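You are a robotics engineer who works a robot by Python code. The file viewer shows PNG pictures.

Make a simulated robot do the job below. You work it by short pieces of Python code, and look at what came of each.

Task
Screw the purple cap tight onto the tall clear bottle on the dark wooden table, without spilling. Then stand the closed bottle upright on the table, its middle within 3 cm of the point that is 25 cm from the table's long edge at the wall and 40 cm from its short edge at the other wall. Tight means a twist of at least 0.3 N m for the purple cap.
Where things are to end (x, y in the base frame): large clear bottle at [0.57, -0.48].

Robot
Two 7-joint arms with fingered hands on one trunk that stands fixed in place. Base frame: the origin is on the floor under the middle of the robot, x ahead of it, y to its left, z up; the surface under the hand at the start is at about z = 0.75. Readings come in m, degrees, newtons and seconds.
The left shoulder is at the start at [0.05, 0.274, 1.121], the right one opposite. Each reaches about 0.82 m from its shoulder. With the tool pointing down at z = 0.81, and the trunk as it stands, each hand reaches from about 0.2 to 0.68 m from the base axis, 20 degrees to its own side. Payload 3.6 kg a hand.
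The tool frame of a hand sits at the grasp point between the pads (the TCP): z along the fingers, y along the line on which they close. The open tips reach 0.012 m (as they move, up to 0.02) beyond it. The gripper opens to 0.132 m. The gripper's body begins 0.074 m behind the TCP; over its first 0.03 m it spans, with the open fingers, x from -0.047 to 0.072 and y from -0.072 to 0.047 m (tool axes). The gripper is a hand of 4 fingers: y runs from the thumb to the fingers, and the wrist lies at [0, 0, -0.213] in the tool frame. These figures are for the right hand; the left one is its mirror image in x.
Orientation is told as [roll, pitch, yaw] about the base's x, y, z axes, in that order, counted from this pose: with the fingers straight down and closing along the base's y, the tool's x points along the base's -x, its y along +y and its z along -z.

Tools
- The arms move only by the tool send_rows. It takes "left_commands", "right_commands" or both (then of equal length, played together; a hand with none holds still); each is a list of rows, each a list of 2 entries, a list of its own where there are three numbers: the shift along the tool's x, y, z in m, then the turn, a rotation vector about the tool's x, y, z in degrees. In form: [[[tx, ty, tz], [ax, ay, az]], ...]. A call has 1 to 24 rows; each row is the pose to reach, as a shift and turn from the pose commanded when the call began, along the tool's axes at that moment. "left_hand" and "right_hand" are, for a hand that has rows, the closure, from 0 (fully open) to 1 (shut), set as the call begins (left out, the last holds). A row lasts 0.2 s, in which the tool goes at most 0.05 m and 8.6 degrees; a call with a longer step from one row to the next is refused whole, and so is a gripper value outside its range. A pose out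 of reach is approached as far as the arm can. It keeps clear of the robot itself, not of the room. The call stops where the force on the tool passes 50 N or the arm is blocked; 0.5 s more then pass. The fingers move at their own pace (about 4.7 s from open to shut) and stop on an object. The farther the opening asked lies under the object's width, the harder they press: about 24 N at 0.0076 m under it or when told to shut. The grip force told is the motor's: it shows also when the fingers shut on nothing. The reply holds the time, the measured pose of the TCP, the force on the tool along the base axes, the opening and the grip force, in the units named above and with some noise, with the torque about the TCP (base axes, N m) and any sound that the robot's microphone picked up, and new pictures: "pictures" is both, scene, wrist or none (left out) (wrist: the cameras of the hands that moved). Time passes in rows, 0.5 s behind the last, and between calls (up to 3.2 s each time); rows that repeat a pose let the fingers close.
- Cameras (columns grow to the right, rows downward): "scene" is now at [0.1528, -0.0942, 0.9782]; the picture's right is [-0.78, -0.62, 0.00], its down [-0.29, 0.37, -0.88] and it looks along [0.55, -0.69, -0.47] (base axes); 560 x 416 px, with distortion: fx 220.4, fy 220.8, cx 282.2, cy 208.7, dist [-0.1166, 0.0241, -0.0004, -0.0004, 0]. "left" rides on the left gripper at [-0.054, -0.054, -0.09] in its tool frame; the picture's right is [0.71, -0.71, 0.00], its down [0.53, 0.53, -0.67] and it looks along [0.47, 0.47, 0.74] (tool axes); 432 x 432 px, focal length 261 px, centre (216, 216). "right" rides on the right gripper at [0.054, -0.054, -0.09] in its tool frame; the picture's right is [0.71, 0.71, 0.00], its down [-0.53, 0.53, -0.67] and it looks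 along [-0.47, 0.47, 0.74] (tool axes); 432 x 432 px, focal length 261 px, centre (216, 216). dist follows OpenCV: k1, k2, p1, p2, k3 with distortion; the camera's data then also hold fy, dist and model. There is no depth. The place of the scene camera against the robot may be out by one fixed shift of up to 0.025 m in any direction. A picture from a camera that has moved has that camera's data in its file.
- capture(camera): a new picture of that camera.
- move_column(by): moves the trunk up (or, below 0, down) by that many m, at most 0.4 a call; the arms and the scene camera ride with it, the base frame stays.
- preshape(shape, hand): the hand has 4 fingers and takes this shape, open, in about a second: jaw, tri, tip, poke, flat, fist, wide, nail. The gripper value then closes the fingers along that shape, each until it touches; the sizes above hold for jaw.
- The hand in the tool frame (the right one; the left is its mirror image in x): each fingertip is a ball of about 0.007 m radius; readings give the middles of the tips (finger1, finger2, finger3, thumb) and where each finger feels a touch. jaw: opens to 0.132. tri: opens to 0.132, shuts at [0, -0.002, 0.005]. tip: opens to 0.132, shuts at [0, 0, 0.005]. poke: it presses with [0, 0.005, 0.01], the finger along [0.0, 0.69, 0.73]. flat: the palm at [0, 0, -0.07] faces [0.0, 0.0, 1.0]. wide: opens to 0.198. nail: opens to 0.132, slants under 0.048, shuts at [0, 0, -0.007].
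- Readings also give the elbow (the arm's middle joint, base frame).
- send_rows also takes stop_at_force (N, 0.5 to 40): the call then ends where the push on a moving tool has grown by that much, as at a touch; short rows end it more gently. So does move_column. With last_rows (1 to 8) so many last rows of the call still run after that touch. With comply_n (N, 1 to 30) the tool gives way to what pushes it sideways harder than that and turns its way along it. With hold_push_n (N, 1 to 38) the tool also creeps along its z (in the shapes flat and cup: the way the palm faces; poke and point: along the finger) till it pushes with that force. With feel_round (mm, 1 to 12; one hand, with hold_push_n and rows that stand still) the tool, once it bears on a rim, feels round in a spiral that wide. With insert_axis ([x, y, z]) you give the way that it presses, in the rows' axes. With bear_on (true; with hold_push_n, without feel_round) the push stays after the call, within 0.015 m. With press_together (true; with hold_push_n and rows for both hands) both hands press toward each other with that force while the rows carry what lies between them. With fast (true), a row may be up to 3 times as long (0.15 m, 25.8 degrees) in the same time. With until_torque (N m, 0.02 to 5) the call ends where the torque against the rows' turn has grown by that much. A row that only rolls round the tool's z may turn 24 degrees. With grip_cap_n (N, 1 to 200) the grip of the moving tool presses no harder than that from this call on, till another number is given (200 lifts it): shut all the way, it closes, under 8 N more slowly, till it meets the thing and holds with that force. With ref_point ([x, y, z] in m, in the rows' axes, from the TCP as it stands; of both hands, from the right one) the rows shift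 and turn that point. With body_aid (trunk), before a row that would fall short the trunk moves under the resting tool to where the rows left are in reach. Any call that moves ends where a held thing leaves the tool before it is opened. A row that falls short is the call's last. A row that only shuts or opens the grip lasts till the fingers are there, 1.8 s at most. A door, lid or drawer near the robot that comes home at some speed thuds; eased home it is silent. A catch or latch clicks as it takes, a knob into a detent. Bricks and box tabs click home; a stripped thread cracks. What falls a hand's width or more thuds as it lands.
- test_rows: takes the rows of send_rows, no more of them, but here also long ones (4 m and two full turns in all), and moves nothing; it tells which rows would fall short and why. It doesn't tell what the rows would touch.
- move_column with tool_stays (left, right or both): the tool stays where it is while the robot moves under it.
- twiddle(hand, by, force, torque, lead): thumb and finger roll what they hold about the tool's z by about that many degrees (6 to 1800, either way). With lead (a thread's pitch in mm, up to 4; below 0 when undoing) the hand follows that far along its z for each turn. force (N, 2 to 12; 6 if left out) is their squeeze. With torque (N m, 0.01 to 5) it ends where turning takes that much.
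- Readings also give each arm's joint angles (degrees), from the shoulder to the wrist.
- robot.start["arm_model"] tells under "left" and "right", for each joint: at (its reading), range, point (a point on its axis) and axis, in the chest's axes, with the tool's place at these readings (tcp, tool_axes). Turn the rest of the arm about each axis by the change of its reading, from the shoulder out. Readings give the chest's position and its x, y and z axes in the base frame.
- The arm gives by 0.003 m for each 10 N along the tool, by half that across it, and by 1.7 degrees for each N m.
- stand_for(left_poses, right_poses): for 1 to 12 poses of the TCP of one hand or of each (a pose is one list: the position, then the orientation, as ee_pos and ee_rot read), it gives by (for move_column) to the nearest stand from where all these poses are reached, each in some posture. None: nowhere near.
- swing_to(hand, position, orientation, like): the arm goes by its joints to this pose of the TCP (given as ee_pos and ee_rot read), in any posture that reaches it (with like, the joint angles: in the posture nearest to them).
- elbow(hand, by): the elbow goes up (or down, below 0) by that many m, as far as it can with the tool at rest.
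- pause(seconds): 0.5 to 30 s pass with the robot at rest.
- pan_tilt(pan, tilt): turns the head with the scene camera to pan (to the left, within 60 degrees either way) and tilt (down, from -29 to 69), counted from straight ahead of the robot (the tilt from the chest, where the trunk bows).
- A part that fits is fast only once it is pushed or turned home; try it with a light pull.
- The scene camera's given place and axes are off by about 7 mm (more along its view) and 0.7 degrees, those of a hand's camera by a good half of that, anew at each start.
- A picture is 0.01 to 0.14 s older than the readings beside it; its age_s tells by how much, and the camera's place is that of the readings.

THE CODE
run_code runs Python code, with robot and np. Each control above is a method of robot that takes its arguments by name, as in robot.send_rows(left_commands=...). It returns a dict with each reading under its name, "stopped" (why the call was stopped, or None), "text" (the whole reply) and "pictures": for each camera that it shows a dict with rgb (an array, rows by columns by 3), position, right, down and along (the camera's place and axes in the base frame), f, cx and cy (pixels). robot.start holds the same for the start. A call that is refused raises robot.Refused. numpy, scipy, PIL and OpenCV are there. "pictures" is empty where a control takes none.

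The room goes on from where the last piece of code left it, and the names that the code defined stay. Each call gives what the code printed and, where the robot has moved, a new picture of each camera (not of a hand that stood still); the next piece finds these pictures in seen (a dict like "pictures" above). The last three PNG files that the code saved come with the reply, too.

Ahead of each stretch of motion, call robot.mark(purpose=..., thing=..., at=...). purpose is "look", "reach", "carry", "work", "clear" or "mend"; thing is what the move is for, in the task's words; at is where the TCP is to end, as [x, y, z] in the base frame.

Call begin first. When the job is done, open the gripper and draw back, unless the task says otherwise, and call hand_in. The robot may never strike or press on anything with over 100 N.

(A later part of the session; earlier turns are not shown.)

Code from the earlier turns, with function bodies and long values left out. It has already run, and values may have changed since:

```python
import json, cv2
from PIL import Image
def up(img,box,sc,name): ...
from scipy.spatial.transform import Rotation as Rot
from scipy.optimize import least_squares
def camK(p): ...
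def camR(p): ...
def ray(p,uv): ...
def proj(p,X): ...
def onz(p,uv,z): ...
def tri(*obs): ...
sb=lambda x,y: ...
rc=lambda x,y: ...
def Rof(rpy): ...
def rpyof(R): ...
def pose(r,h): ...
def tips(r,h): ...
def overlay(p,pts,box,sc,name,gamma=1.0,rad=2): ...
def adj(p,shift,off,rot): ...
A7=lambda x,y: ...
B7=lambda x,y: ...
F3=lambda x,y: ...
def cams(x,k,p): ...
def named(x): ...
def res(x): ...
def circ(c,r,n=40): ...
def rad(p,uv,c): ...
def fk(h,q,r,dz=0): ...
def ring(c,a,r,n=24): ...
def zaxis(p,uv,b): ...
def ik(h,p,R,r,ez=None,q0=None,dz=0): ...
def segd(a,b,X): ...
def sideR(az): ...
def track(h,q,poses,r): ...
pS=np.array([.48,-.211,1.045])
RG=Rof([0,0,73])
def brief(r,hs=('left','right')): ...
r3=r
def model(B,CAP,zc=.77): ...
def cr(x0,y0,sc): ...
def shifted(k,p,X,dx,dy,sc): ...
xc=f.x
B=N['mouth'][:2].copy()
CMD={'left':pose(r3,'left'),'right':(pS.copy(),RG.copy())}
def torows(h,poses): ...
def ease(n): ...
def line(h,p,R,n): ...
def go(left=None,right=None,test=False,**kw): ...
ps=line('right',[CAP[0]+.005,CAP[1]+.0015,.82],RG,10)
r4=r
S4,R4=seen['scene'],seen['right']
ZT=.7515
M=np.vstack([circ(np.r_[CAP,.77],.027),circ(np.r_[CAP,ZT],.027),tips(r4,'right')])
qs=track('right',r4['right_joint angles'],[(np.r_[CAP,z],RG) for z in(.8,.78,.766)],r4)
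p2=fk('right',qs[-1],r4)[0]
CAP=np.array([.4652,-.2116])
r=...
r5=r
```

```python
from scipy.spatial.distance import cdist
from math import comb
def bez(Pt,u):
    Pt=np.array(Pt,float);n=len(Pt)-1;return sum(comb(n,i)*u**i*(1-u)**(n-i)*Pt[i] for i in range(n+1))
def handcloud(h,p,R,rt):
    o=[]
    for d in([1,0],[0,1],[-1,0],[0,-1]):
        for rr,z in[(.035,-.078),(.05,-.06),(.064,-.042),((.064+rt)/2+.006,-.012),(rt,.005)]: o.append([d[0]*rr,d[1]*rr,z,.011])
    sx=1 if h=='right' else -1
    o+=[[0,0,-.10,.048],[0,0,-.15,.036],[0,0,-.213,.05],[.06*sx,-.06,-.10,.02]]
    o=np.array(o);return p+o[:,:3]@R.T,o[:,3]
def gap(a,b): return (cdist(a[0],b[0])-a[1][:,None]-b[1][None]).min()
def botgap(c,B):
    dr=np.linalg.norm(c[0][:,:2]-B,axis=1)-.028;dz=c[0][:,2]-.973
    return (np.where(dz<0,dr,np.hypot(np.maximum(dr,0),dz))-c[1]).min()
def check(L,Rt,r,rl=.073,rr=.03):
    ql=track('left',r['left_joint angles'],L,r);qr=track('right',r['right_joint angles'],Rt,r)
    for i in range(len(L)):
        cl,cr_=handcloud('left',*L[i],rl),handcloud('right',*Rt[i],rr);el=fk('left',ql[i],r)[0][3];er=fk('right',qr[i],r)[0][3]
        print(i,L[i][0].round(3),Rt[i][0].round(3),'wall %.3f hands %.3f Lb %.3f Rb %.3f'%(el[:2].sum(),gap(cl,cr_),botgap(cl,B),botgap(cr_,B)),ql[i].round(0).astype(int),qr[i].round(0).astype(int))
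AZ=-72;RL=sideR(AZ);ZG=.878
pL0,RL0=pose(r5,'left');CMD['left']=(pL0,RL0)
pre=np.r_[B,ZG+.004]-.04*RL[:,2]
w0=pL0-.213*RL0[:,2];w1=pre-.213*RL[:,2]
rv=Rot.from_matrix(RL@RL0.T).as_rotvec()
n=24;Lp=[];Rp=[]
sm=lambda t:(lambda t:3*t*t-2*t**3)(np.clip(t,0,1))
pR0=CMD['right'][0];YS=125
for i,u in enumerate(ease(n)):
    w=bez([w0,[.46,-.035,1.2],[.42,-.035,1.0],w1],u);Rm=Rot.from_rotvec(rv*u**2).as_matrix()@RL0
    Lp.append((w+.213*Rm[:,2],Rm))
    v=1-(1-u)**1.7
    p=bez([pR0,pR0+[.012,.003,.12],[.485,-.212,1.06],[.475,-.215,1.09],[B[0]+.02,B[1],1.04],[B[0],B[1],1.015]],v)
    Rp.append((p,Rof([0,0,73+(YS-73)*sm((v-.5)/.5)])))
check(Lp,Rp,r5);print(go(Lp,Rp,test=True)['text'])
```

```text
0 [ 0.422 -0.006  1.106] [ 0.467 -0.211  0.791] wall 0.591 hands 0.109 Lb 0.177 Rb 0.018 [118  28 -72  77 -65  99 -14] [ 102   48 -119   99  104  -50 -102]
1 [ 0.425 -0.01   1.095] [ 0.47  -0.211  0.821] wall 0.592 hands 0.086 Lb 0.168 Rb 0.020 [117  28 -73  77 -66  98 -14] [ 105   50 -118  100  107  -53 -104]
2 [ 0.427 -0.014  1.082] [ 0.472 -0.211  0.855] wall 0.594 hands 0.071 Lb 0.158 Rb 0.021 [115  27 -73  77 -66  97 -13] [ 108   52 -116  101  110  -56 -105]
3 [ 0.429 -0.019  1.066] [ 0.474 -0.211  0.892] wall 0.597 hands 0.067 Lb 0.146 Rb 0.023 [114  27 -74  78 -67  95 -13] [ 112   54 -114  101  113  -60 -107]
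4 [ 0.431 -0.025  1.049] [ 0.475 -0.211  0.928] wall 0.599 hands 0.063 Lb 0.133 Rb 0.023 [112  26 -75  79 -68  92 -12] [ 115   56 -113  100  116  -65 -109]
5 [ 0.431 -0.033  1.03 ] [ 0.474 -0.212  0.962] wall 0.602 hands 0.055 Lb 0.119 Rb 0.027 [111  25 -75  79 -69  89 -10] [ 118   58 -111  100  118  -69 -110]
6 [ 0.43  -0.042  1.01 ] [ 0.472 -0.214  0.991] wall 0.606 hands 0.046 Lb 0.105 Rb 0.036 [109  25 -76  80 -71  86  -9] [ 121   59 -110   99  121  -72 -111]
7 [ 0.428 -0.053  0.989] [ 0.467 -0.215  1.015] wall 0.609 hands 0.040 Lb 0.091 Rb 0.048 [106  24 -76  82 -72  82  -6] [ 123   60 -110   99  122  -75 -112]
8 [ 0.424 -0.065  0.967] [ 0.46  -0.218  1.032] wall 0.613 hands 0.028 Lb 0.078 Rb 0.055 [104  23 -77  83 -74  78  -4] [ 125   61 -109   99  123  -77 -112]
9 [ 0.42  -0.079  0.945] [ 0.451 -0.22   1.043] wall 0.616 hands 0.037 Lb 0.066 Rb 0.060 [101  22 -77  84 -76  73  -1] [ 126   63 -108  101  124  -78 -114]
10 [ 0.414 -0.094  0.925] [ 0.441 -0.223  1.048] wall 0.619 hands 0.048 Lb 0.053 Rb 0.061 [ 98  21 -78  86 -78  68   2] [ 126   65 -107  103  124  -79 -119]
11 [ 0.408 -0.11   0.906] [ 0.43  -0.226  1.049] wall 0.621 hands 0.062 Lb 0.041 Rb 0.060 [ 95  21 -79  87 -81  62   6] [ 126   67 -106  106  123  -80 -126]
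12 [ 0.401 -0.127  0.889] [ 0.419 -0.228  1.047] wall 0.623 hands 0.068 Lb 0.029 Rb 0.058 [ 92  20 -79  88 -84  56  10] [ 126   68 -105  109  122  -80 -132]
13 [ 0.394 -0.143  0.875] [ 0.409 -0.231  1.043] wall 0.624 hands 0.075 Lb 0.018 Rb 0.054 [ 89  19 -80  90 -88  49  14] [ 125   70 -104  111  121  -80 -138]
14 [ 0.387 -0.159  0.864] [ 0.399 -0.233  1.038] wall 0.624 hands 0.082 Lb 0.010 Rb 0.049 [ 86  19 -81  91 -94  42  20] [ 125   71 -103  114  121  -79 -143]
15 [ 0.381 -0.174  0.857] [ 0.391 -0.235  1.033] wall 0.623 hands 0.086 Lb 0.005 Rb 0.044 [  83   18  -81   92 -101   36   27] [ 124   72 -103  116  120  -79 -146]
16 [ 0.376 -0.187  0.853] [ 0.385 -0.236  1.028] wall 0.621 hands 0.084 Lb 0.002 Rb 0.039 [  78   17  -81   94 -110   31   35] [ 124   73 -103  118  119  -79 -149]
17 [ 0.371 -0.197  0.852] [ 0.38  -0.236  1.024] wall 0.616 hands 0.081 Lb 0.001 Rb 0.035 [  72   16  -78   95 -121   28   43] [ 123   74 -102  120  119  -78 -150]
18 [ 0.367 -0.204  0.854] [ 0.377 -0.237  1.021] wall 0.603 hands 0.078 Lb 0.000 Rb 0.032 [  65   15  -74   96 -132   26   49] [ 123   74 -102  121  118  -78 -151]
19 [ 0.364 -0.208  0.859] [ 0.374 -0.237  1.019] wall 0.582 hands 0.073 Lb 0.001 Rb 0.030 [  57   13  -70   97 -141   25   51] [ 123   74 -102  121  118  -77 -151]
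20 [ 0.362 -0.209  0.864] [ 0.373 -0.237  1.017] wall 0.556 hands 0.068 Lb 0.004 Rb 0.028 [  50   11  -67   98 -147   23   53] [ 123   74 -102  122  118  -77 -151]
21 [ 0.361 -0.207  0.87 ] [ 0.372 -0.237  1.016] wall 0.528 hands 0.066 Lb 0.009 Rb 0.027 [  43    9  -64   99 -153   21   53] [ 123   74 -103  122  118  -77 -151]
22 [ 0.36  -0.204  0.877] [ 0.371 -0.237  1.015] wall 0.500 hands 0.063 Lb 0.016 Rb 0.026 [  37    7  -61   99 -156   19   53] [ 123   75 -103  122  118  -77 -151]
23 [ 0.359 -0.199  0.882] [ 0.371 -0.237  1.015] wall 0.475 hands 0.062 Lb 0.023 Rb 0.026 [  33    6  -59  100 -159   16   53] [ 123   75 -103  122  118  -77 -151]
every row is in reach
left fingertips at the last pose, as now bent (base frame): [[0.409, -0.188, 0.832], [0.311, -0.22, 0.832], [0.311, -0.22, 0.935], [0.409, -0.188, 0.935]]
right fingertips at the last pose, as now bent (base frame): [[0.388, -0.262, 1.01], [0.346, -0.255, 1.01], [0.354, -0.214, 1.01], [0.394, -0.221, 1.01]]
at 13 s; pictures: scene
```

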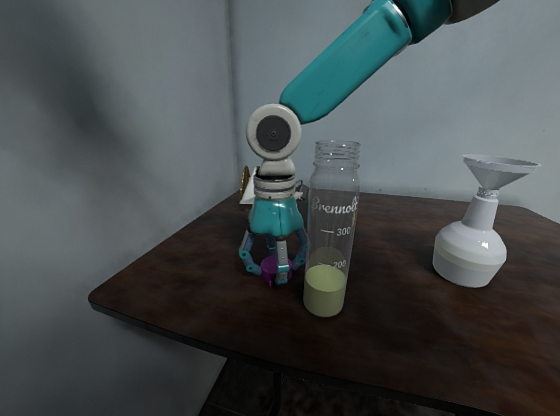

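```python
import time
AZ=-92;RL=sideR(AZ)
pre=np.r_[B,ZG+.008]-.022*RL[:,2];w1=pre-.213*RL[:,2]
rv=Rot.from_matrix(RL@RL0.T).as_rotvec()
SH=np.array([.05,.274,1.121])
def wallworst(w):
    d=w-SH;L=np.linalg.norm(d);off=np.arccos(np.clip((.313**2+L*L-.289**2)/(2*.313*L),-1,1));an=np.arccos((d[0]+d[1])/2**.5/L)
    return .324+.4426*np.cos(an-off)
print(wallworst(w0),wallworst(w1))
def mk(x):
    L=[]
    for u in ease(n):
        w=bez([w0,x[0:3],x[3:6],x[6:9],w1],u);Rm=Rot.from_rotvec(bez([np.zeros(3),x[9:12],x[12:15],x[15:18],rv],u)).as_matrix()@RL0
        L.append((w+.213*Rm[:,2],Rm))
    return L
CR=[handcloud('right',*p,.03) for p in Rp]
def cost(x):
    L=mk(x);o=[]
    for i,(p,Rm) in enumerate(L):
        c=handcloud('left',p,Rm,.073)
        o+=[30*max(0,wallworst(p-.213*Rm[:,2])-.6),30*max(0,.035-gap(c,CR[i])),60*max(0,.016-botgap(c,B))]
    Pp=np.array([pL0]+[p for p,_ in L]);Rs=Rot.from_matrix([RL0]+[R for _,R in L]);dR=(Rs[1:]*Rs[:-1].inv()).as_rotvec()
    wgt=1/np.sqrt(np.diff(np.r_[0,ease(n)])*n)[:,None]
    return np.r_[o,(np.diff(Pp,axis=0)*wgt).ravel()*5,(dR*wgt).ravel()*.8]
xi=np.r_[[w0+(w1-w0)*k for k in(.25,.5,.75)]+[rv*k for k in(.25,.5,.75)]].ravel()
o=least_squares(cost,xi,max_nfev=60);Lp=mk(o.x)
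check(Lp,Rp,r5);print(go(Lp,Rp,test=True)['text'])
```

```text
0.599205283751178 0.5982698348570504
0 [ 0.42  -0.01   1.109] [ 0.467 -0.211  0.791] wall 0.589 hands 0.109 Lb 0.177 Rb 0.018 [117  28 -72  75 -64 100 -15] [ 102   48 -119   99  104  -50 -102]
1 [ 0.421 -0.017  1.1  ] [ 0.47  -0.211  0.821] wall 0.590 hands 0.085 Lb 0.167 Rb 0.020 [116  27 -71  74 -63  99 -16] [ 105   50 -118  100  107  -53 -104]
2 [ 0.421 -0.024  1.089] [ 0.472 -0.211  0.855] wall 0.592 hands 0.067 Lb 0.156 Rb 0.021 [114  26 -71  73 -62  98 -17] [ 108   52 -116  101  110  -56 -105]
3 [ 0.419 -0.031  1.076] [ 0.474 -0.211  0.892] wall 0.594 hands 0.059 Lb 0.143 Rb 0.023 [112  25 -70  71 -61  97 -19] [ 112   54 -114  101  113  -60 -107]
4 [ 0.418 -0.039  1.061] [ 0.475 -0.211  0.928] wall 0.597 hands 0.055 Lb 0.130 Rb 0.023 [109  23 -70  69 -59  96 -20] [ 115   56 -113  100  116  -65 -109]
5 [ 0.415 -0.046  1.045] [ 0.474 -0.212  0.962] wall 0.600 hands 0.053 Lb 0.116 Rb 0.027 [106  22 -69  67 -57  96 -22] [ 118   58 -111  100  118  -69 -110]
6 [ 0.412 -0.054  1.029] [ 0.472 -0.214  0.991] wall 0.602 hands 0.048 Lb 0.103 Rb 0.036 [102  20 -68  65 -55  95 -24] [ 121   59 -110   99  121  -72 -111]
7 [ 0.409 -0.062  1.013] [ 0.467 -0.215  1.015] wall 0.602 hands 0.037 Lb 0.091 Rb 0.048 [ 99  19 -67  62 -53  94 -26] [ 123   60 -110   99  122  -75 -112]
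8 [ 0.406 -0.07   0.998] [ 0.46  -0.218  1.032] wall 0.601 hands 0.036 Lb 0.080 Rb 0.055 [ 95  17 -66  60 -50  94 -28] [ 125   61 -109   99  123  -77 -112]
9 [ 0.404 -0.079  0.984] [ 0.451 -0.22   1.043] wall 0.599 hands 0.036 Lb 0.069 Rb 0.060 [ 92  15 -65  57 -48  93 -30] [ 126   63 -108  101  124  -78 -114]
10 [ 0.402 -0.09   0.971] [ 0.441 -0.223  1.048] wall 0.595 hands 0.035 Lb 0.059 Rb 0.061 [ 88  14 -64  55 -46  91 -32] [ 126   65 -107  103  124  -79 -119]
11 [ 0.4   -0.101  0.959] [ 0.43  -0.226  1.049] wall 0.591 hands 0.035 Lb 0.050 Rb 0.060 [ 84  12 -63  54 -45  88 -34] [ 126   67 -106  106  123  -80 -126]
12 [ 0.398 -0.113  0.947] [ 0.419 -0.228  1.047] wall 0.587 hands 0.039 Lb 0.042 Rb 0.058 [ 81  11 -62  54 -44  85 -35] [ 126   68 -105  109  122  -80 -132]
13 [ 0.396 -0.127  0.935] [ 0.409 -0.231  1.043] wall 0.584 hands 0.044 Lb 0.035 Rb 0.054 [ 77  10 -61  54 -43  81 -36] [ 125   70 -104  111  121  -80 -138]
14 [ 0.394 -0.141  0.925] [ 0.399 -0.233  1.038] wall 0.582 hands 0.048 Lb 0.030 Rb 0.049 [ 74  10 -60  57 -43  75 -37] [ 125   71 -103  114  121  -79 -143]
15 [ 0.391 -0.155  0.916] [ 0.391 -0.235  1.033] wall 0.579 hands 0.046 Lb 0.026 Rb 0.044 [ 70  10 -59  59 -44  69 -38] [ 124   72 -103  116  120  -79 -146]
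16 [ 0.388 -0.168  0.908] [ 0.385 -0.236  1.028] wall 0.576 hands 0.047 Lb 0.023 Rb 0.039 [ 66   9 -59  63 -45  62 -38] [ 124   73 -103  118  119  -79 -149]
17 [ 0.385 -0.18   0.901] [ 0.38  -0.236  1.024] wall 0.572 hands 0.048 Lb 0.020 Rb 0.035 [ 63   9 -59  67 -46  55 -38] [ 123   74 -102  120  119  -78 -150]
18 [ 0.383 -0.191  0.896] [ 0.377 -0.237  1.021] wall 0.567 hands 0.050 Lb 0.019 Rb 0.032 [ 60   9 -59  70 -47  48 -38] [ 123   74 -102  121  118  -78 -151]
19 [ 0.38  -0.199  0.893] [ 0.374 -0.237  1.019] wall 0.562 hands 0.052 Lb 0.017 Rb 0.030 [ 57   9 -59  74 -49  41 -38] [ 123   74 -102  121  118  -77 -151]
20 [ 0.377 -0.206  0.89 ] [ 0.373 -0.237  1.017] wall 0.557 hands 0.053 Lb 0.016 Rb 0.028 [ 55   9 -60  77 -51  34 -37] [ 123   74 -102  122  118  -77 -151]
21 [ 0.375 -0.211  0.888] [ 0.372 -0.237  1.016] wall 0.553 hands 0.054 Lb 0.016 Rb 0.027 [ 53   9 -61  80 -52  28 -36] [ 123   74 -103  122  118  -77 -151]
22 [ 0.373 -0.214  0.887] [ 0.371 -0.237  1.015] wall 0.550 hands 0.055 Lb 0.015 Rb 0.026 [ 51   9 -62  82 -54  23 -35] [ 123   75 -103  122  118  -77 -151]
23 [ 0.372 -0.215  0.886] [ 0.371 -0.237  1.015] wall 0.548 hands 0.055 Lb 0.015 Rb 0.026 [ 50   9 -63  84 -55  18 -34] [ 123   75 -103  122  118  -77 -151]
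every row is in reach
left fingertips at the last pose, as now bent (base frame): [[0.423, -0.222, 0.836], [0.32, -0.219, 0.836], [0.319, -0.219, 0.939], [0.423, -0.222, 0.94]]
right fingertips at the last pose, as now bent (base frame): [[0.388, -0.262, 1.01], [0.346, -0.255, 1.01], [0.354, -0.214, 1.01], [0.394, -0.221, 1.01]]
at 13 s; pictures: scene
```

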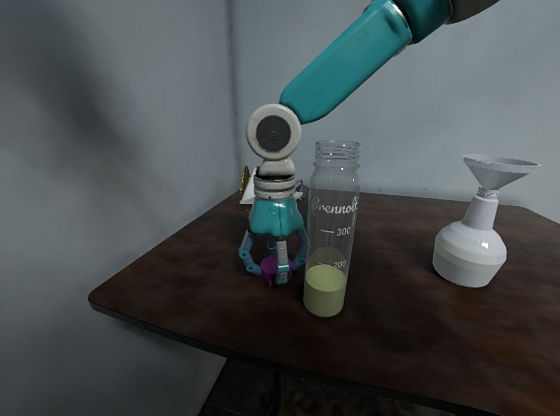

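```python
YS=136;Rp=[]
for u in ease(n):
    v=1-(1-u)**1.7
    p=bez([pR0,pR0+[.012,.003,.12],[.485,-.212,1.06],[.475,-.215,1.09],[B[0]+.02,B[1],1.04],[B[0],B[1],1.012]],v)
    Rp.append((p,Rof([0,0,73+(YS-73)*sm((v-.5)/.5)])))
def steps(h,ps):
    a=[CMD[h]]+list(ps);return max(np.linalg.norm(x[0]-y[0]) for x,y in zip(a,a[1:])),max(np.degrees(Rot.from_matrix(x[1].T@y[1]).magnitude()) for x,y in zip(a,a[1:]))
print(steps('left',Lp),steps('right',Rp))
robot.mark(purpose="carry",thing="purple cap",at=[B[0],B[1],.975])
r=go(Lp,Rp);brief(r);print(r['right_fingertips']);r6=r
```

```text
(np.float64(0.018032085756473405), np.float64(6.578006365521328)) (np.float64(0.036504342707923305), np.float64(9.714002296514801))
Traceback (most recent call last):
  File "code17", line 11, in <module>
    r=go(Lp,Rp);brief(r);print(r['right_fingertips']);r6=r
  File "code12", line 17, in go
    r=robot.send_rows(**A,**kw)
Refused: row 12 steps farther than a row can; nothing moved
at 13 s; pictures: scene
```

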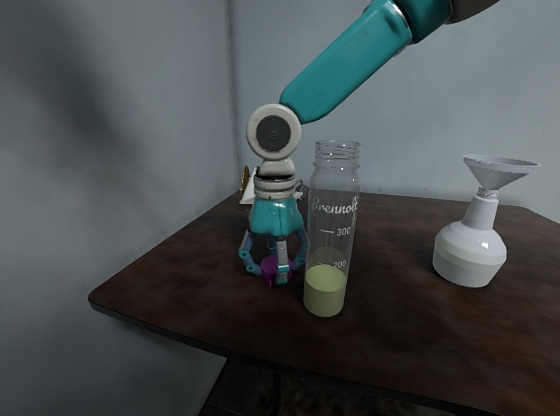

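```python
Rp=[(p,Rof([0,0,73+(YS-73)*sm((i-6)/17)])) for i,(p,_) in enumerate(Rp)]
print(steps('right',Rp),min(gap(handcloud('left',*l,.073),handcloud('right',*q,.03)) for l,q in zip(Lp,Rp)),min(botgap(handcloud('right',*q,.03),B) for q in Rp))
r=go(Lp,Rp);brief(r);print(r['right_fingertips']);r6=r
```

```text
(np.float64(0.036504342707923305), np.float64(5.552411968247506)) 0.03452043692074848 0.018038473527487595
t 19.4 stopped None chest [0.0115, -0.0, 1.0928]
left [0.3713, -0.2164, 0.8896] [-90.2, 44.9, -2.3] F [-0.2, -0.5, -0.3] M [0.05, -0.01, 0.01] open 0.1317 grip 0.0 
   q [50.4, 9.2, -63.1, 84.3, -55.7, 18.4, -32.8] elbow [0.2817, 0.2663, 0.8891]
right [0.3706, -0.238, 1.0128] [0.2, 0.0, 136.1] F [0.6, -0.3, -0.9] M [0.02, 0.01, -0.01] open 0.0459 grip 24.4 
   q [122.7, 74.6, -102.5, 122.6, 117.7, -77.1, -162.0] elbow [0.2248, -0.4793, 1.2827]
[[0.0304, -0.0002, 0.0055], [-0.0001, 0.0299, 0.0049], [-0.029, 0.0001, 0.0048], [0.0002, -0.0287, 0.0054]]
at 19 s; pictures: scene, right, left
```

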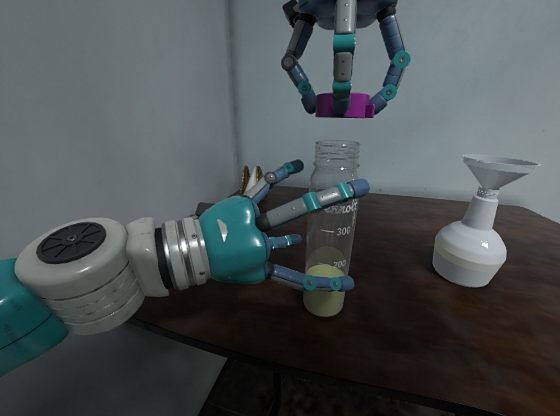

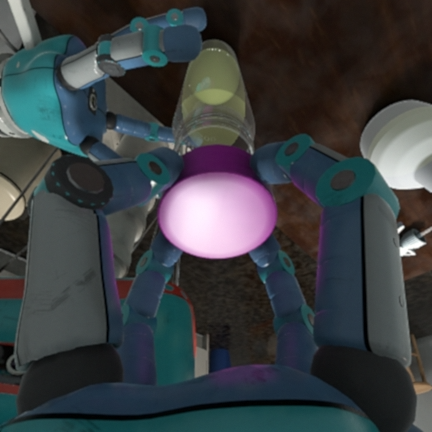

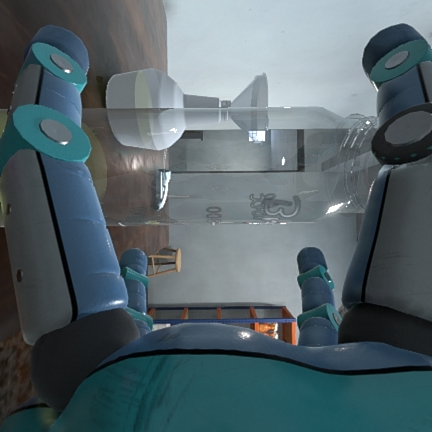

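```python
S6,R6,L6=seen['scene'],seen['right'],seen['left']
def capmodel(r,rc_=.0262):
    p,R=pose(r,'right');return np.vstack([p+(circ([.0007,.0006,z],rc_))@R.T for z in(-.0035,.0153)])
def botmodel(B): return np.vstack([circ(np.r_[B,.799],.0275),circ(np.r_[B,.9726],.0229),circ(np.r_[B,.95],.0248),circ(np.r_[B,.93],.028),circ(np.r_[B,.87],.028)])
M=np.vstack([botmodel(B),capmodel(r6),tips(r6,'left'),tips(r6,'right')])
overlay(cams(xc,'s',S6),M,(260,70,410,325),5,'a.png',.8)
overlay(cams(xc,'r',R6),M,(130,0,310,270),5,'b.png',.7)
overlay(L6,M,(0,0,432,330),3,'c.png',1)
```

```text
at 19 s; pictures: a.png, b.png, c.png
```

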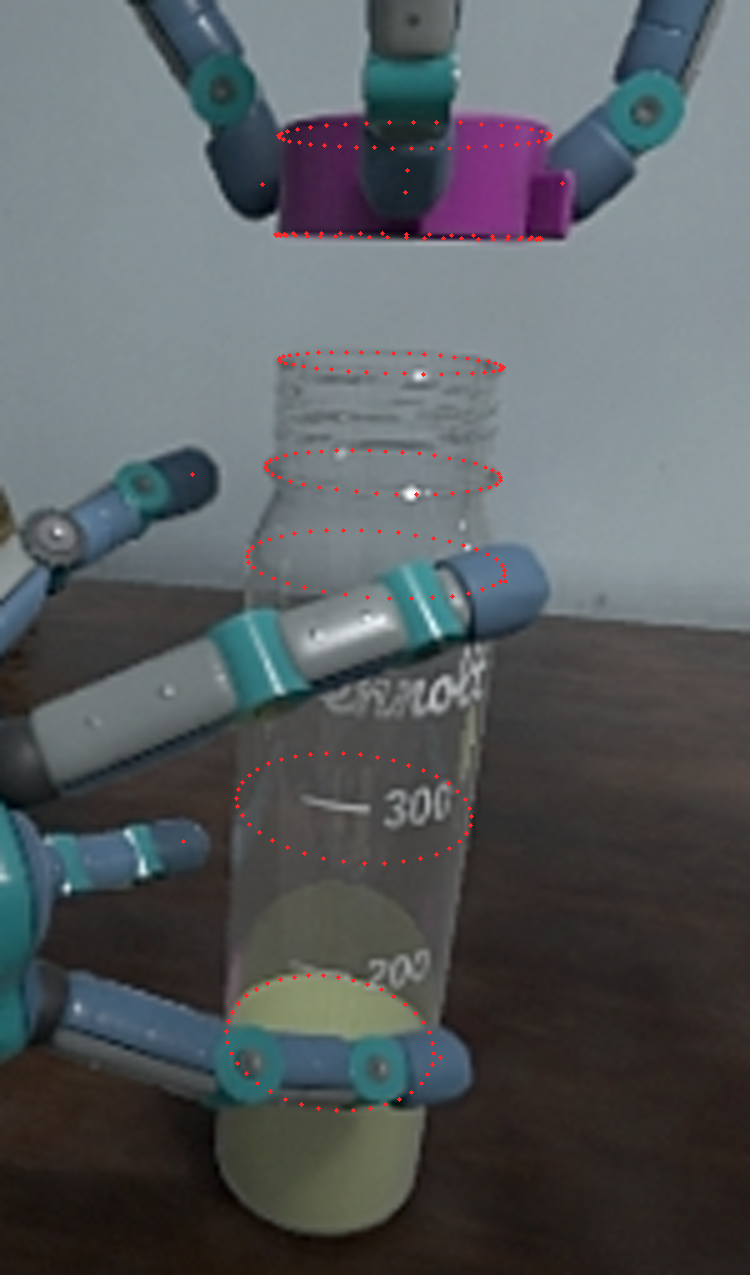

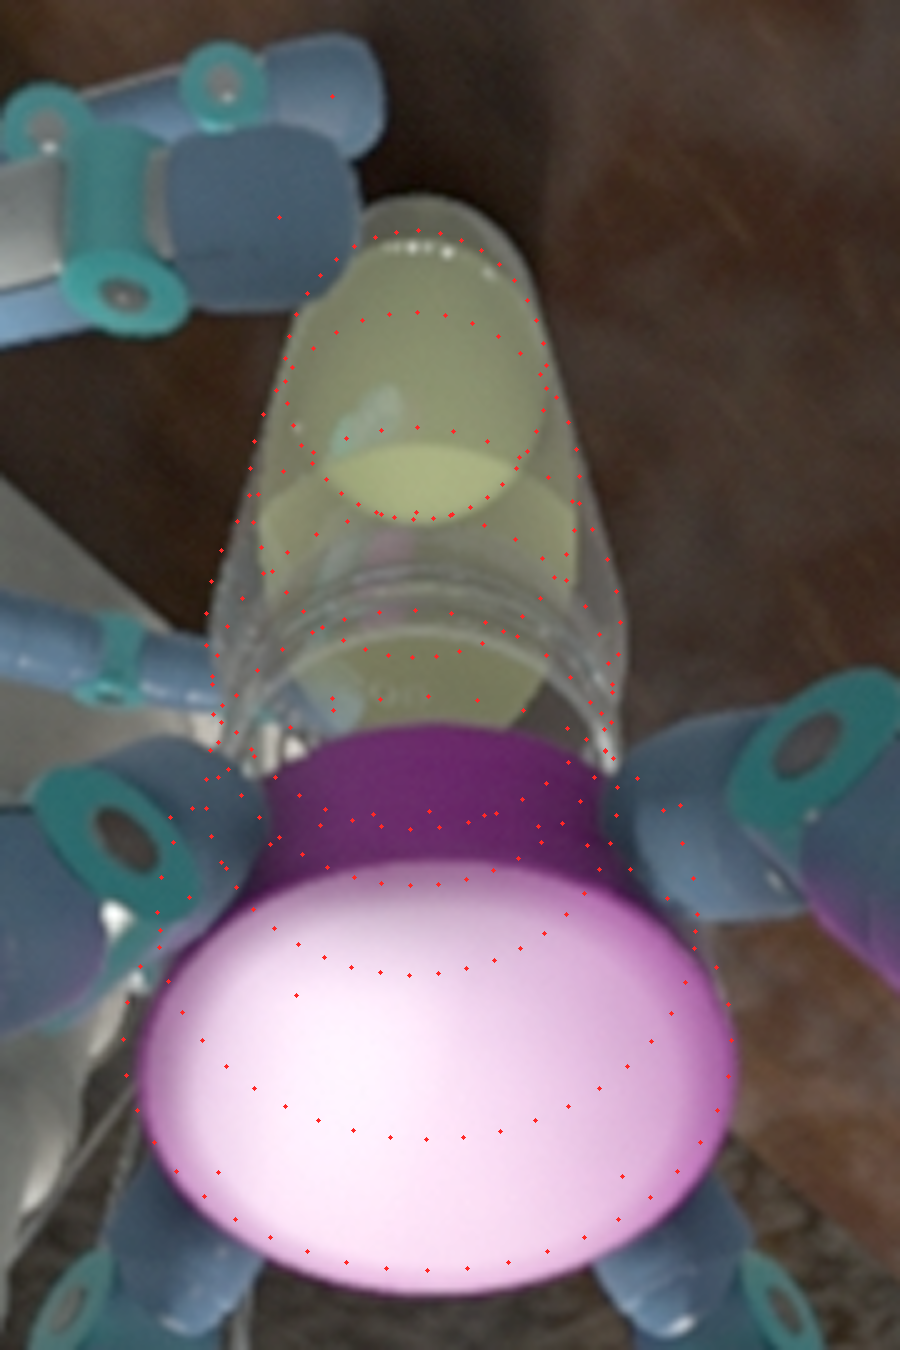

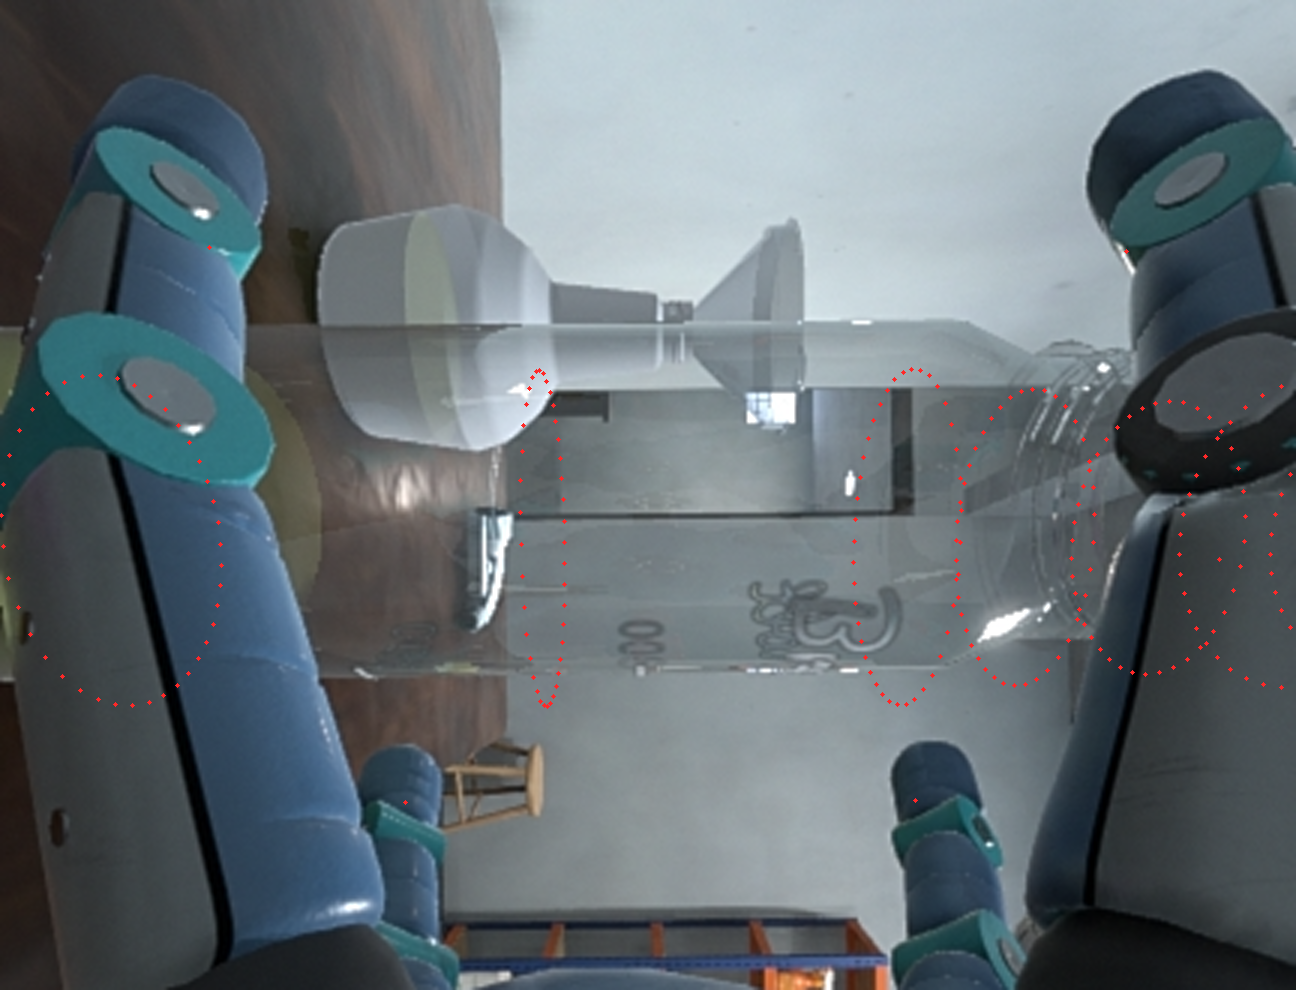

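```python
B=np.array([.3707,-.2374])
CMD['left']=pose(r6,'left')
pg=np.r_[B,.876]-.004*RL[:,2]
robot.mark(purpose="reach",thing="tall clear bottle",at=list(pg))
ps=line('left',pg,RL,4);ps+=[ps[-1]]*7
r=go(left=ps,left_hand=1.0);print(r['text']);r7=r
```

```text
time: 22.1
left_ee_pos: [0.3709, -0.2328, 0.8744]
left_ee_rot: [-90.1, 44.9, -1.7]
left_contact_force: [-0.4, 0.3, -0.6]
left_mean force: [0.23, -0.18, 0.03]
left_moment: [0.0, -0.02, -0.01]
left_opening: 0.0774
left_grasp_force: 23.8
left_shape: jaw
left_fingertips: [[-0.0457, 0.0003, 0.0047], [0.0004, 0.0441, 0.0051], [0.0439, 0.0002, 0.0053], [0.0001, -0.047, 0.0055]]
left_touch: [[-0.0423, 0.0029, 0.005], [-0.0032, 0.0407, 0.0049], [0.0409, -0.0027, 0.0048], [0.0044, -0.0425, 0.0048]]
left_joint angles: [49.1, 5.3, -62.3, 79.8, -55.9, 19.3, -35.8]
left_elbow: [0.2726, 0.2497, 0.8792]
right_ee_pos: [0.3706, -0.238, 1.0128]
right_ee_rot: [0.2, 0.0, 136.1]
right_contact_force: [-0.5, -0.2, 0.5]
right_mean force: [-0.02, -0.01, -0.04]
right_moment: [0.01, -0.01, -0.03]
right_opening: 0.0459
right_grasp_force: 23.8
right_shape: jaw
right_fingertips: [[0.0304, -0.0002, 0.0055], [-0.0001, 0.0299, 0.0049], [-0.029, 0.0001, 0.0048], [0.0002, -0.0287, 0.0054]]
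right_touch: [[0.0259, 0.0008, 0.0053], [0.0, 0.0253, 0.0048], [-0.0261, -0.001, 0.0049], [0.0005, -0.0247, 0.0053]]
right_joint angles: [122.7, 74.6, -102.5, 122.6, 117.7, -77.1, -162.0]
right_elbow: [0.2233, -0.4824, 1.278]
left joints allow a turn about the tool's z of: [140.0, -300.0]
trunk travel left (down, up): [-0.37, 0.306]
chest position: [0.0115, -0.0001, 1.0928]
chest axes: [[0.9986, 0.0, -0.0531], [0.0, 1.0, 0.0001], [0.0531, -0.0001, 0.9986]]
head pan, tilt: [-30.1, 22.0]
at 22 s; pictures: scene, left
```

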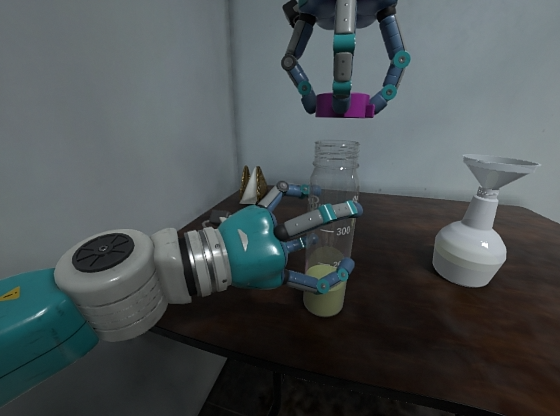

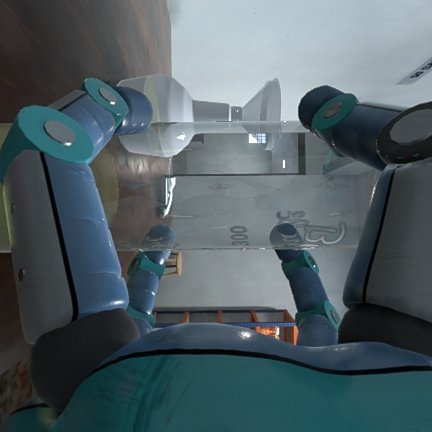

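```python
def avg(cam,k=4):
    ps=[robot.capture(camera=cam)['pictures'][cam] for _ in range(k)]
    p=dict(ps[-1]);p['rgb']=np.mean([q['rgb'] for q in ps],axis=0).astype(np.uint8);return p
S7,L7=seen['scene'],seen['left'];R7=robot.capture(camera='right')['pictures']['right']
print(tips(r7,'left'),tips(r7,'left').mean(0),tips(r7,'right'))
M=np.vstack([circ(np.r_[B,.9726],.0229),circ(np.r_[B,.95],.0248),capmodel(r7)])
overlay(cams(xc,'s',S7),M,(300,85,385,180),12,'a.png',1)
overlay(cams(xc,'r',R7),M,(160,90,275,180),10,'b.png',.7)
A=np.hstack([cv2.resize(p['rgb'][130:190,300:375],None,fx=9,fy=9,interpolation=cv2.INTER_CUBIC) for p in(S6,S7)])
A2=np.hstack([cv2.resize(p['rgb'][100:160,168:262],None,fx=7,fy=7,interpolation=cv2.INTER_CUBIC) for p in(R6,R7)])
A2=np.pad(A2,((0,0),(0,A.shape[1]-A2.shape[1]),(0,0)))
Image.fromarray(np.vstack([np.clip((A.astype(int)-50)*3,0,255).astype(np.uint8),np.clip(A2.astype(int)*1.8,0,255).astype(np.uint8)])).save('c.png')
def shift(p,q,box):
    x0,y0,x1,y1=box;g=lambda p:cv2.cvtColor(p['rgb'],cv2.COLOR_RGB2GRAY).astype(np.float32)
    Wm=np.array([[1,0,x0],[0,1,y0]],np.float32)
    return cv2.findTransformECC(g(p)[y0:y1,x0:x1],g(q),Wm,cv2.MOTION_TRANSLATION,(3,100,1e-6),None,1)[1][:,2]-[x0,y0]
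print('neck shift scene',shift(S6,S7,(308,135,366,168)),'hand',shift(R6,R7,(190,110,245,135)),'base',shift(S6,S7,(302,300,345,322)))
```

```text
[[ 0.4029 -0.2385  0.8419]
 [ 0.3394 -0.237   0.8435]
 [ 0.3395 -0.2372  0.9053]
 [ 0.4038 -0.2392  0.9078]] [ 0.3714 -0.238   0.8746] [[ 0.3926 -0.2589  1.0073]
 [ 0.3498 -0.2595  1.008 ]
 [ 0.3496 -0.218   1.008 ]
 [ 0.3906 -0.2175  1.0073]]
neck shift scene [-0.3429 -0.0506] hand [-0.256  -0.7294] base [-0.0925 -0.156 ]
at 22 s; pictures: a.png, b.png, c.png
```

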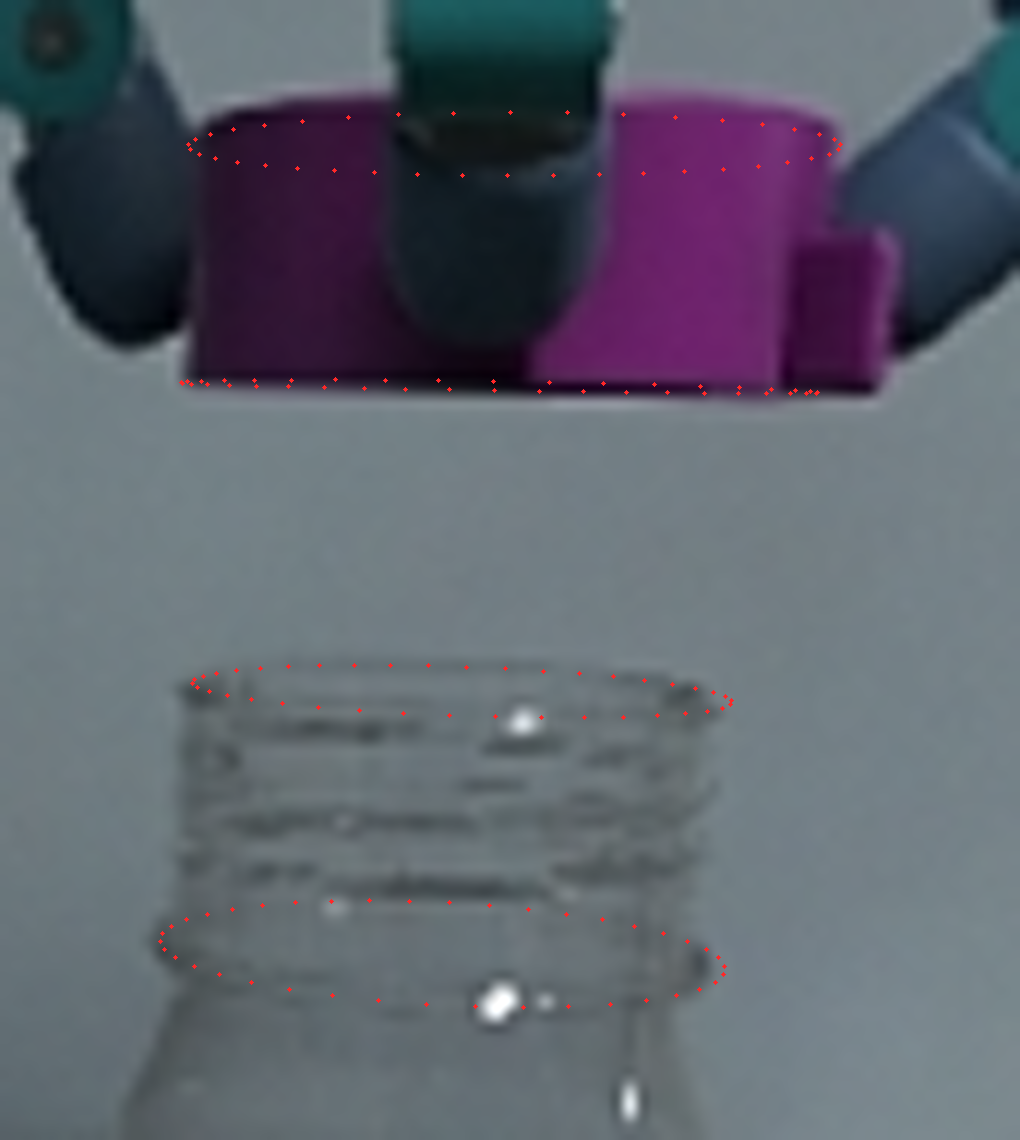

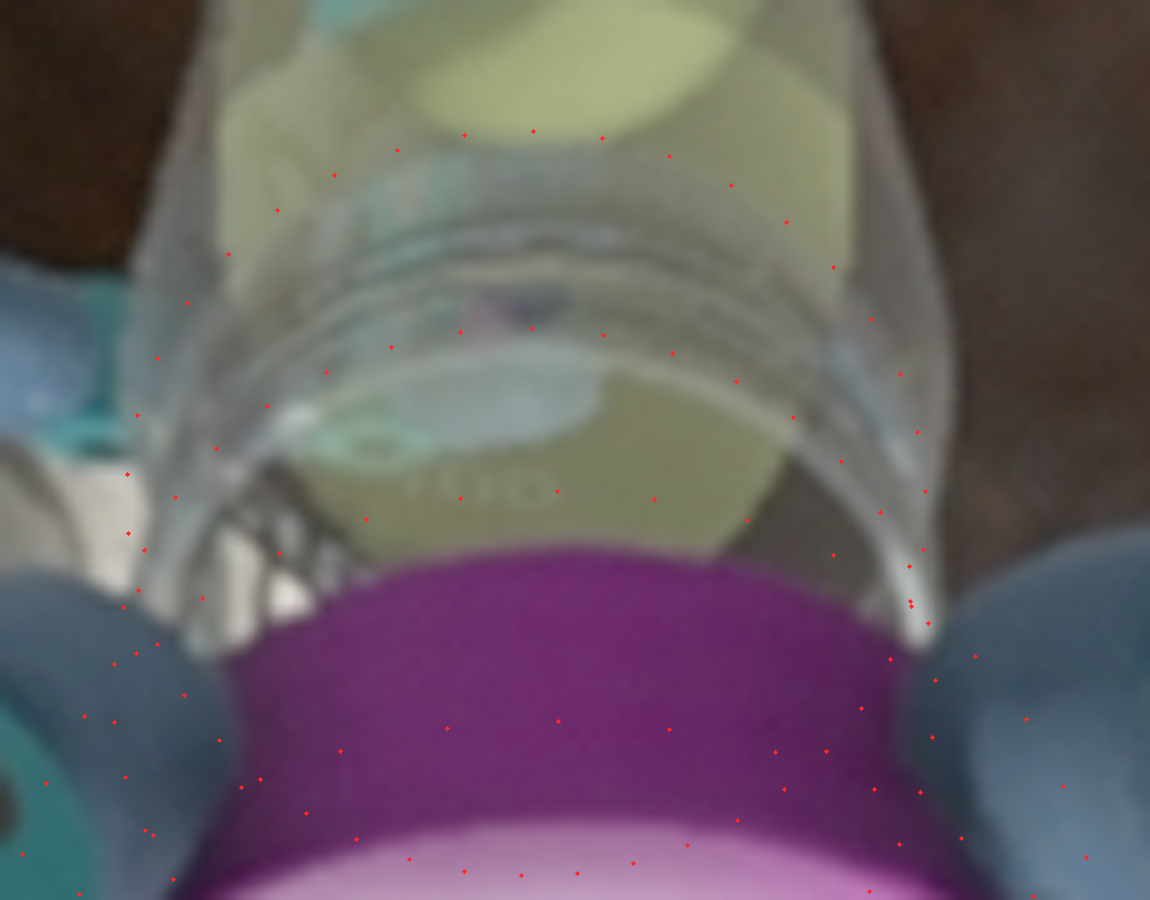

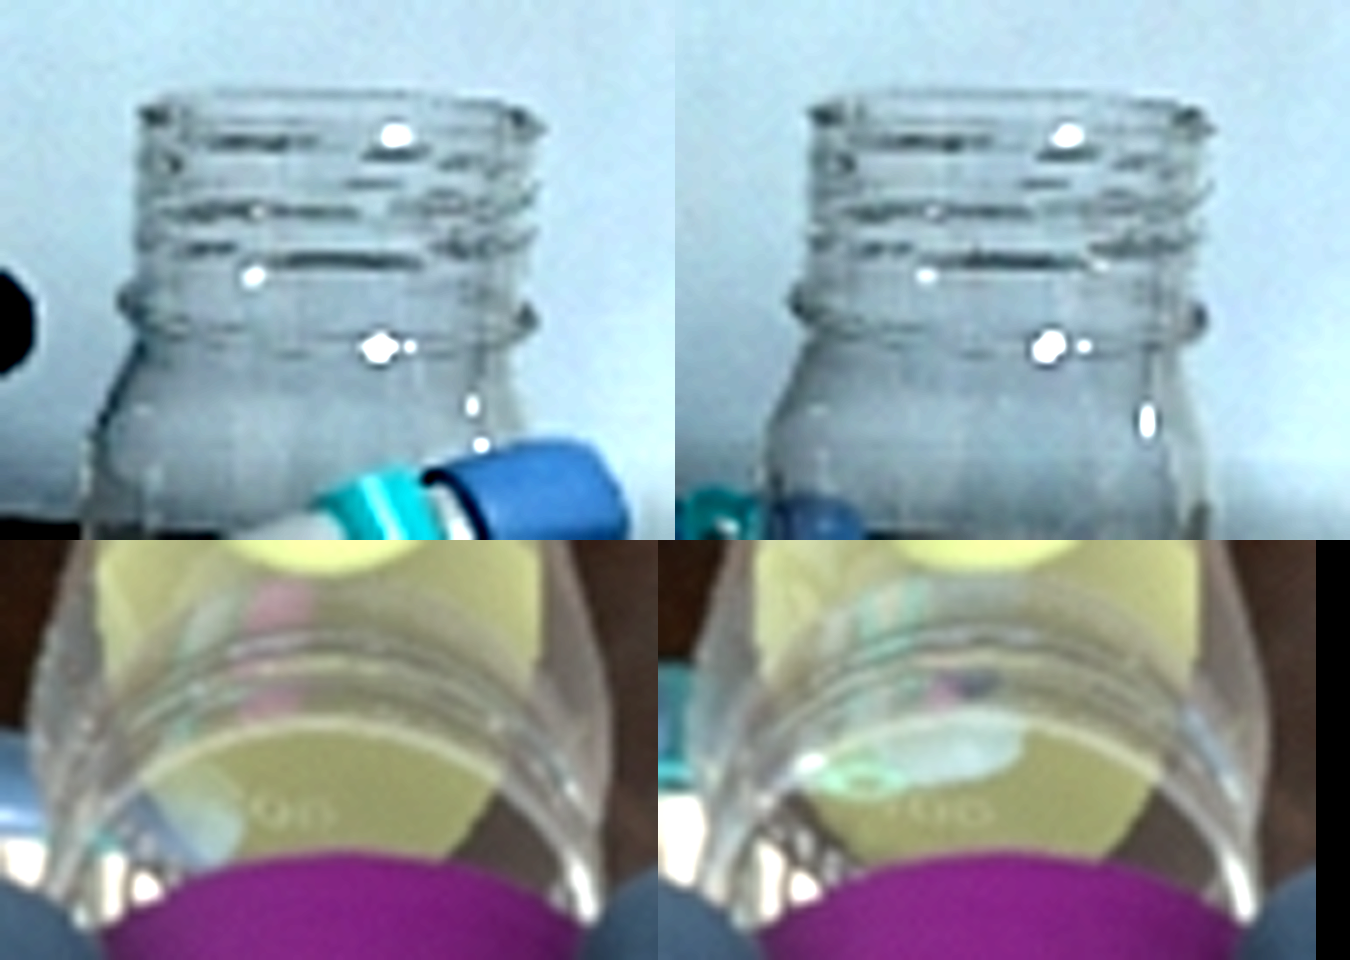

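```python
p0,Rs_=CMD['right']
pc=p0[:2]+[.0017,.0014]
robot.mark(purpose="carry",thing="purple cap",at=[pc[0],pc[1],.975])
zs=[1.007,1.002,.997,.993]+list(np.arange(.990,.9675,-.002))
ps=[(np.r_[p0[:2]+(pc-p0[:2])*min(1,(i+1)/3),z],Rs_) for i,z in enumerate(zs)]
r=go(right=ps,stop_at_force=3);print(r['text']);r8=r
```

```text
time: 25.5
left_ee_pos: [0.3705, -0.2331, 0.8743]
left_ee_rot: [-90.1, 45.1, -1.7]
left_contact_force: [1.0, -0.4, 0.5]
left_moment: [0.01, -0.03, -0.01]
left_opening: 0.0733
left_grasp_force: 24.5
left_shape: jaw
left_fingertips: [[-0.0427, -0.0001, 0.0051], [-0.0001, 0.0425, 0.0043], [0.0426, 0.0002, 0.0048], [0.0007, -0.0451, 0.0057]]
left_touch: [[-0.041, 0.0024, 0.0055], [-0.0027, 0.04, 0.0042], [0.041, -0.0019, 0.0044], [0.0016, -0.0411, 0.0037]]
left_joint angles: [49.1, 5.3, -62.4, 79.8, -56.0, 19.2, -35.7]
left_elbow: [0.2726, 0.2497, 0.8792]
right_ee_pos: [0.3715, -0.2353, 0.9764]
right_ee_rot: [0.2, 0.0, 136.1]
right_contact_force: [0.0, 0.3, 1.2]
right_moment: [0.01, 0.0, 0.0]
right_opening: 0.046
right_grasp_force: 23.2
right_shape: jaw
right_fingertips: [[0.0286, 0.0001, 0.005], [-0.0001, 0.0299, 0.0049], [-0.029, 0.0001, 0.0048], [0.0002, -0.0287, 0.0054]]
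right_touch: [[0.026, 0.0006, 0.0055], [0.0001, 0.0256, 0.0055], [-0.0258, -0.0009, 0.0044], [-0.0001, -0.0252, 0.0045]]
right_joint angles: [118.2, 73.0, -103.5, 124.4, 112.8, -72.9, -159.6]
right_elbow: [0.2353, -0.4786, 1.2662]
right joints allow a turn about the tool's z of: [350.0, -10.0]
trunk travel left (down, up): [-0.369, 0.307]
chest position: [0.0113, -0.0, 1.0928]
chest axes: [[0.9986, 0.0, -0.0529], [0.0, 1.0, 0.0], [0.0529, 0.0, 0.9986]]
head pan, tilt: [-30.1, 22.0]
stopped in row 14 (right hand): the force on the tool changed by as much as was asked; the commanded pose now lies on the row's line, as far along as the tool got
at 25 s; pictures: scene, right, left
```

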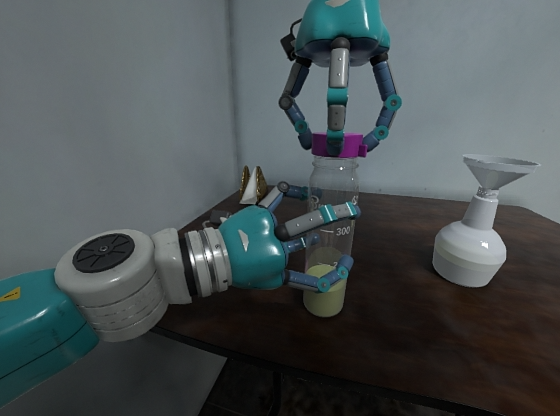

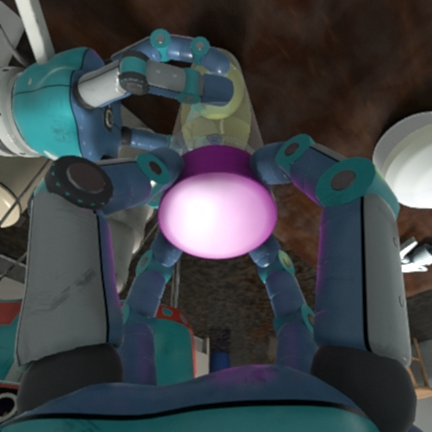

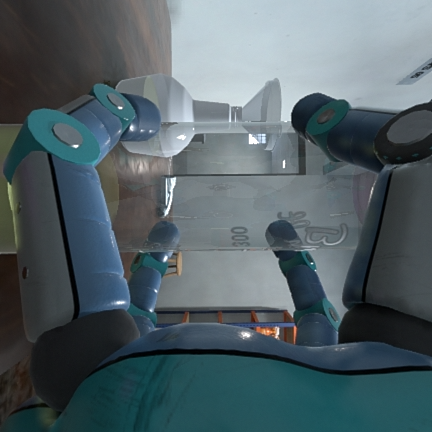

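```python
S8=seen['scene']
overlay(cams(xc,'s',S8),np.vstack([circ(np.r_[B,.95],.0248),capmodel(r8)]),(295,120,385,200),11,'a.png',.8)
print('base',shift(S7,S8,(302,300,345,322)),'shoulder',shift(S7,S8,(310,162,362,178)),'in hand',shift(L7,seen['left'],(200,215,255,260)),'cap',shift(R7,seen['right'],(175,150,265,262)))
```

```text
base [-0.0524  0.2603] shoulder [-0.3712  0.1059] in hand [0.725  0.8677] cap [-0.1052  0.1987]
at 25 s; pictures: a.png
```

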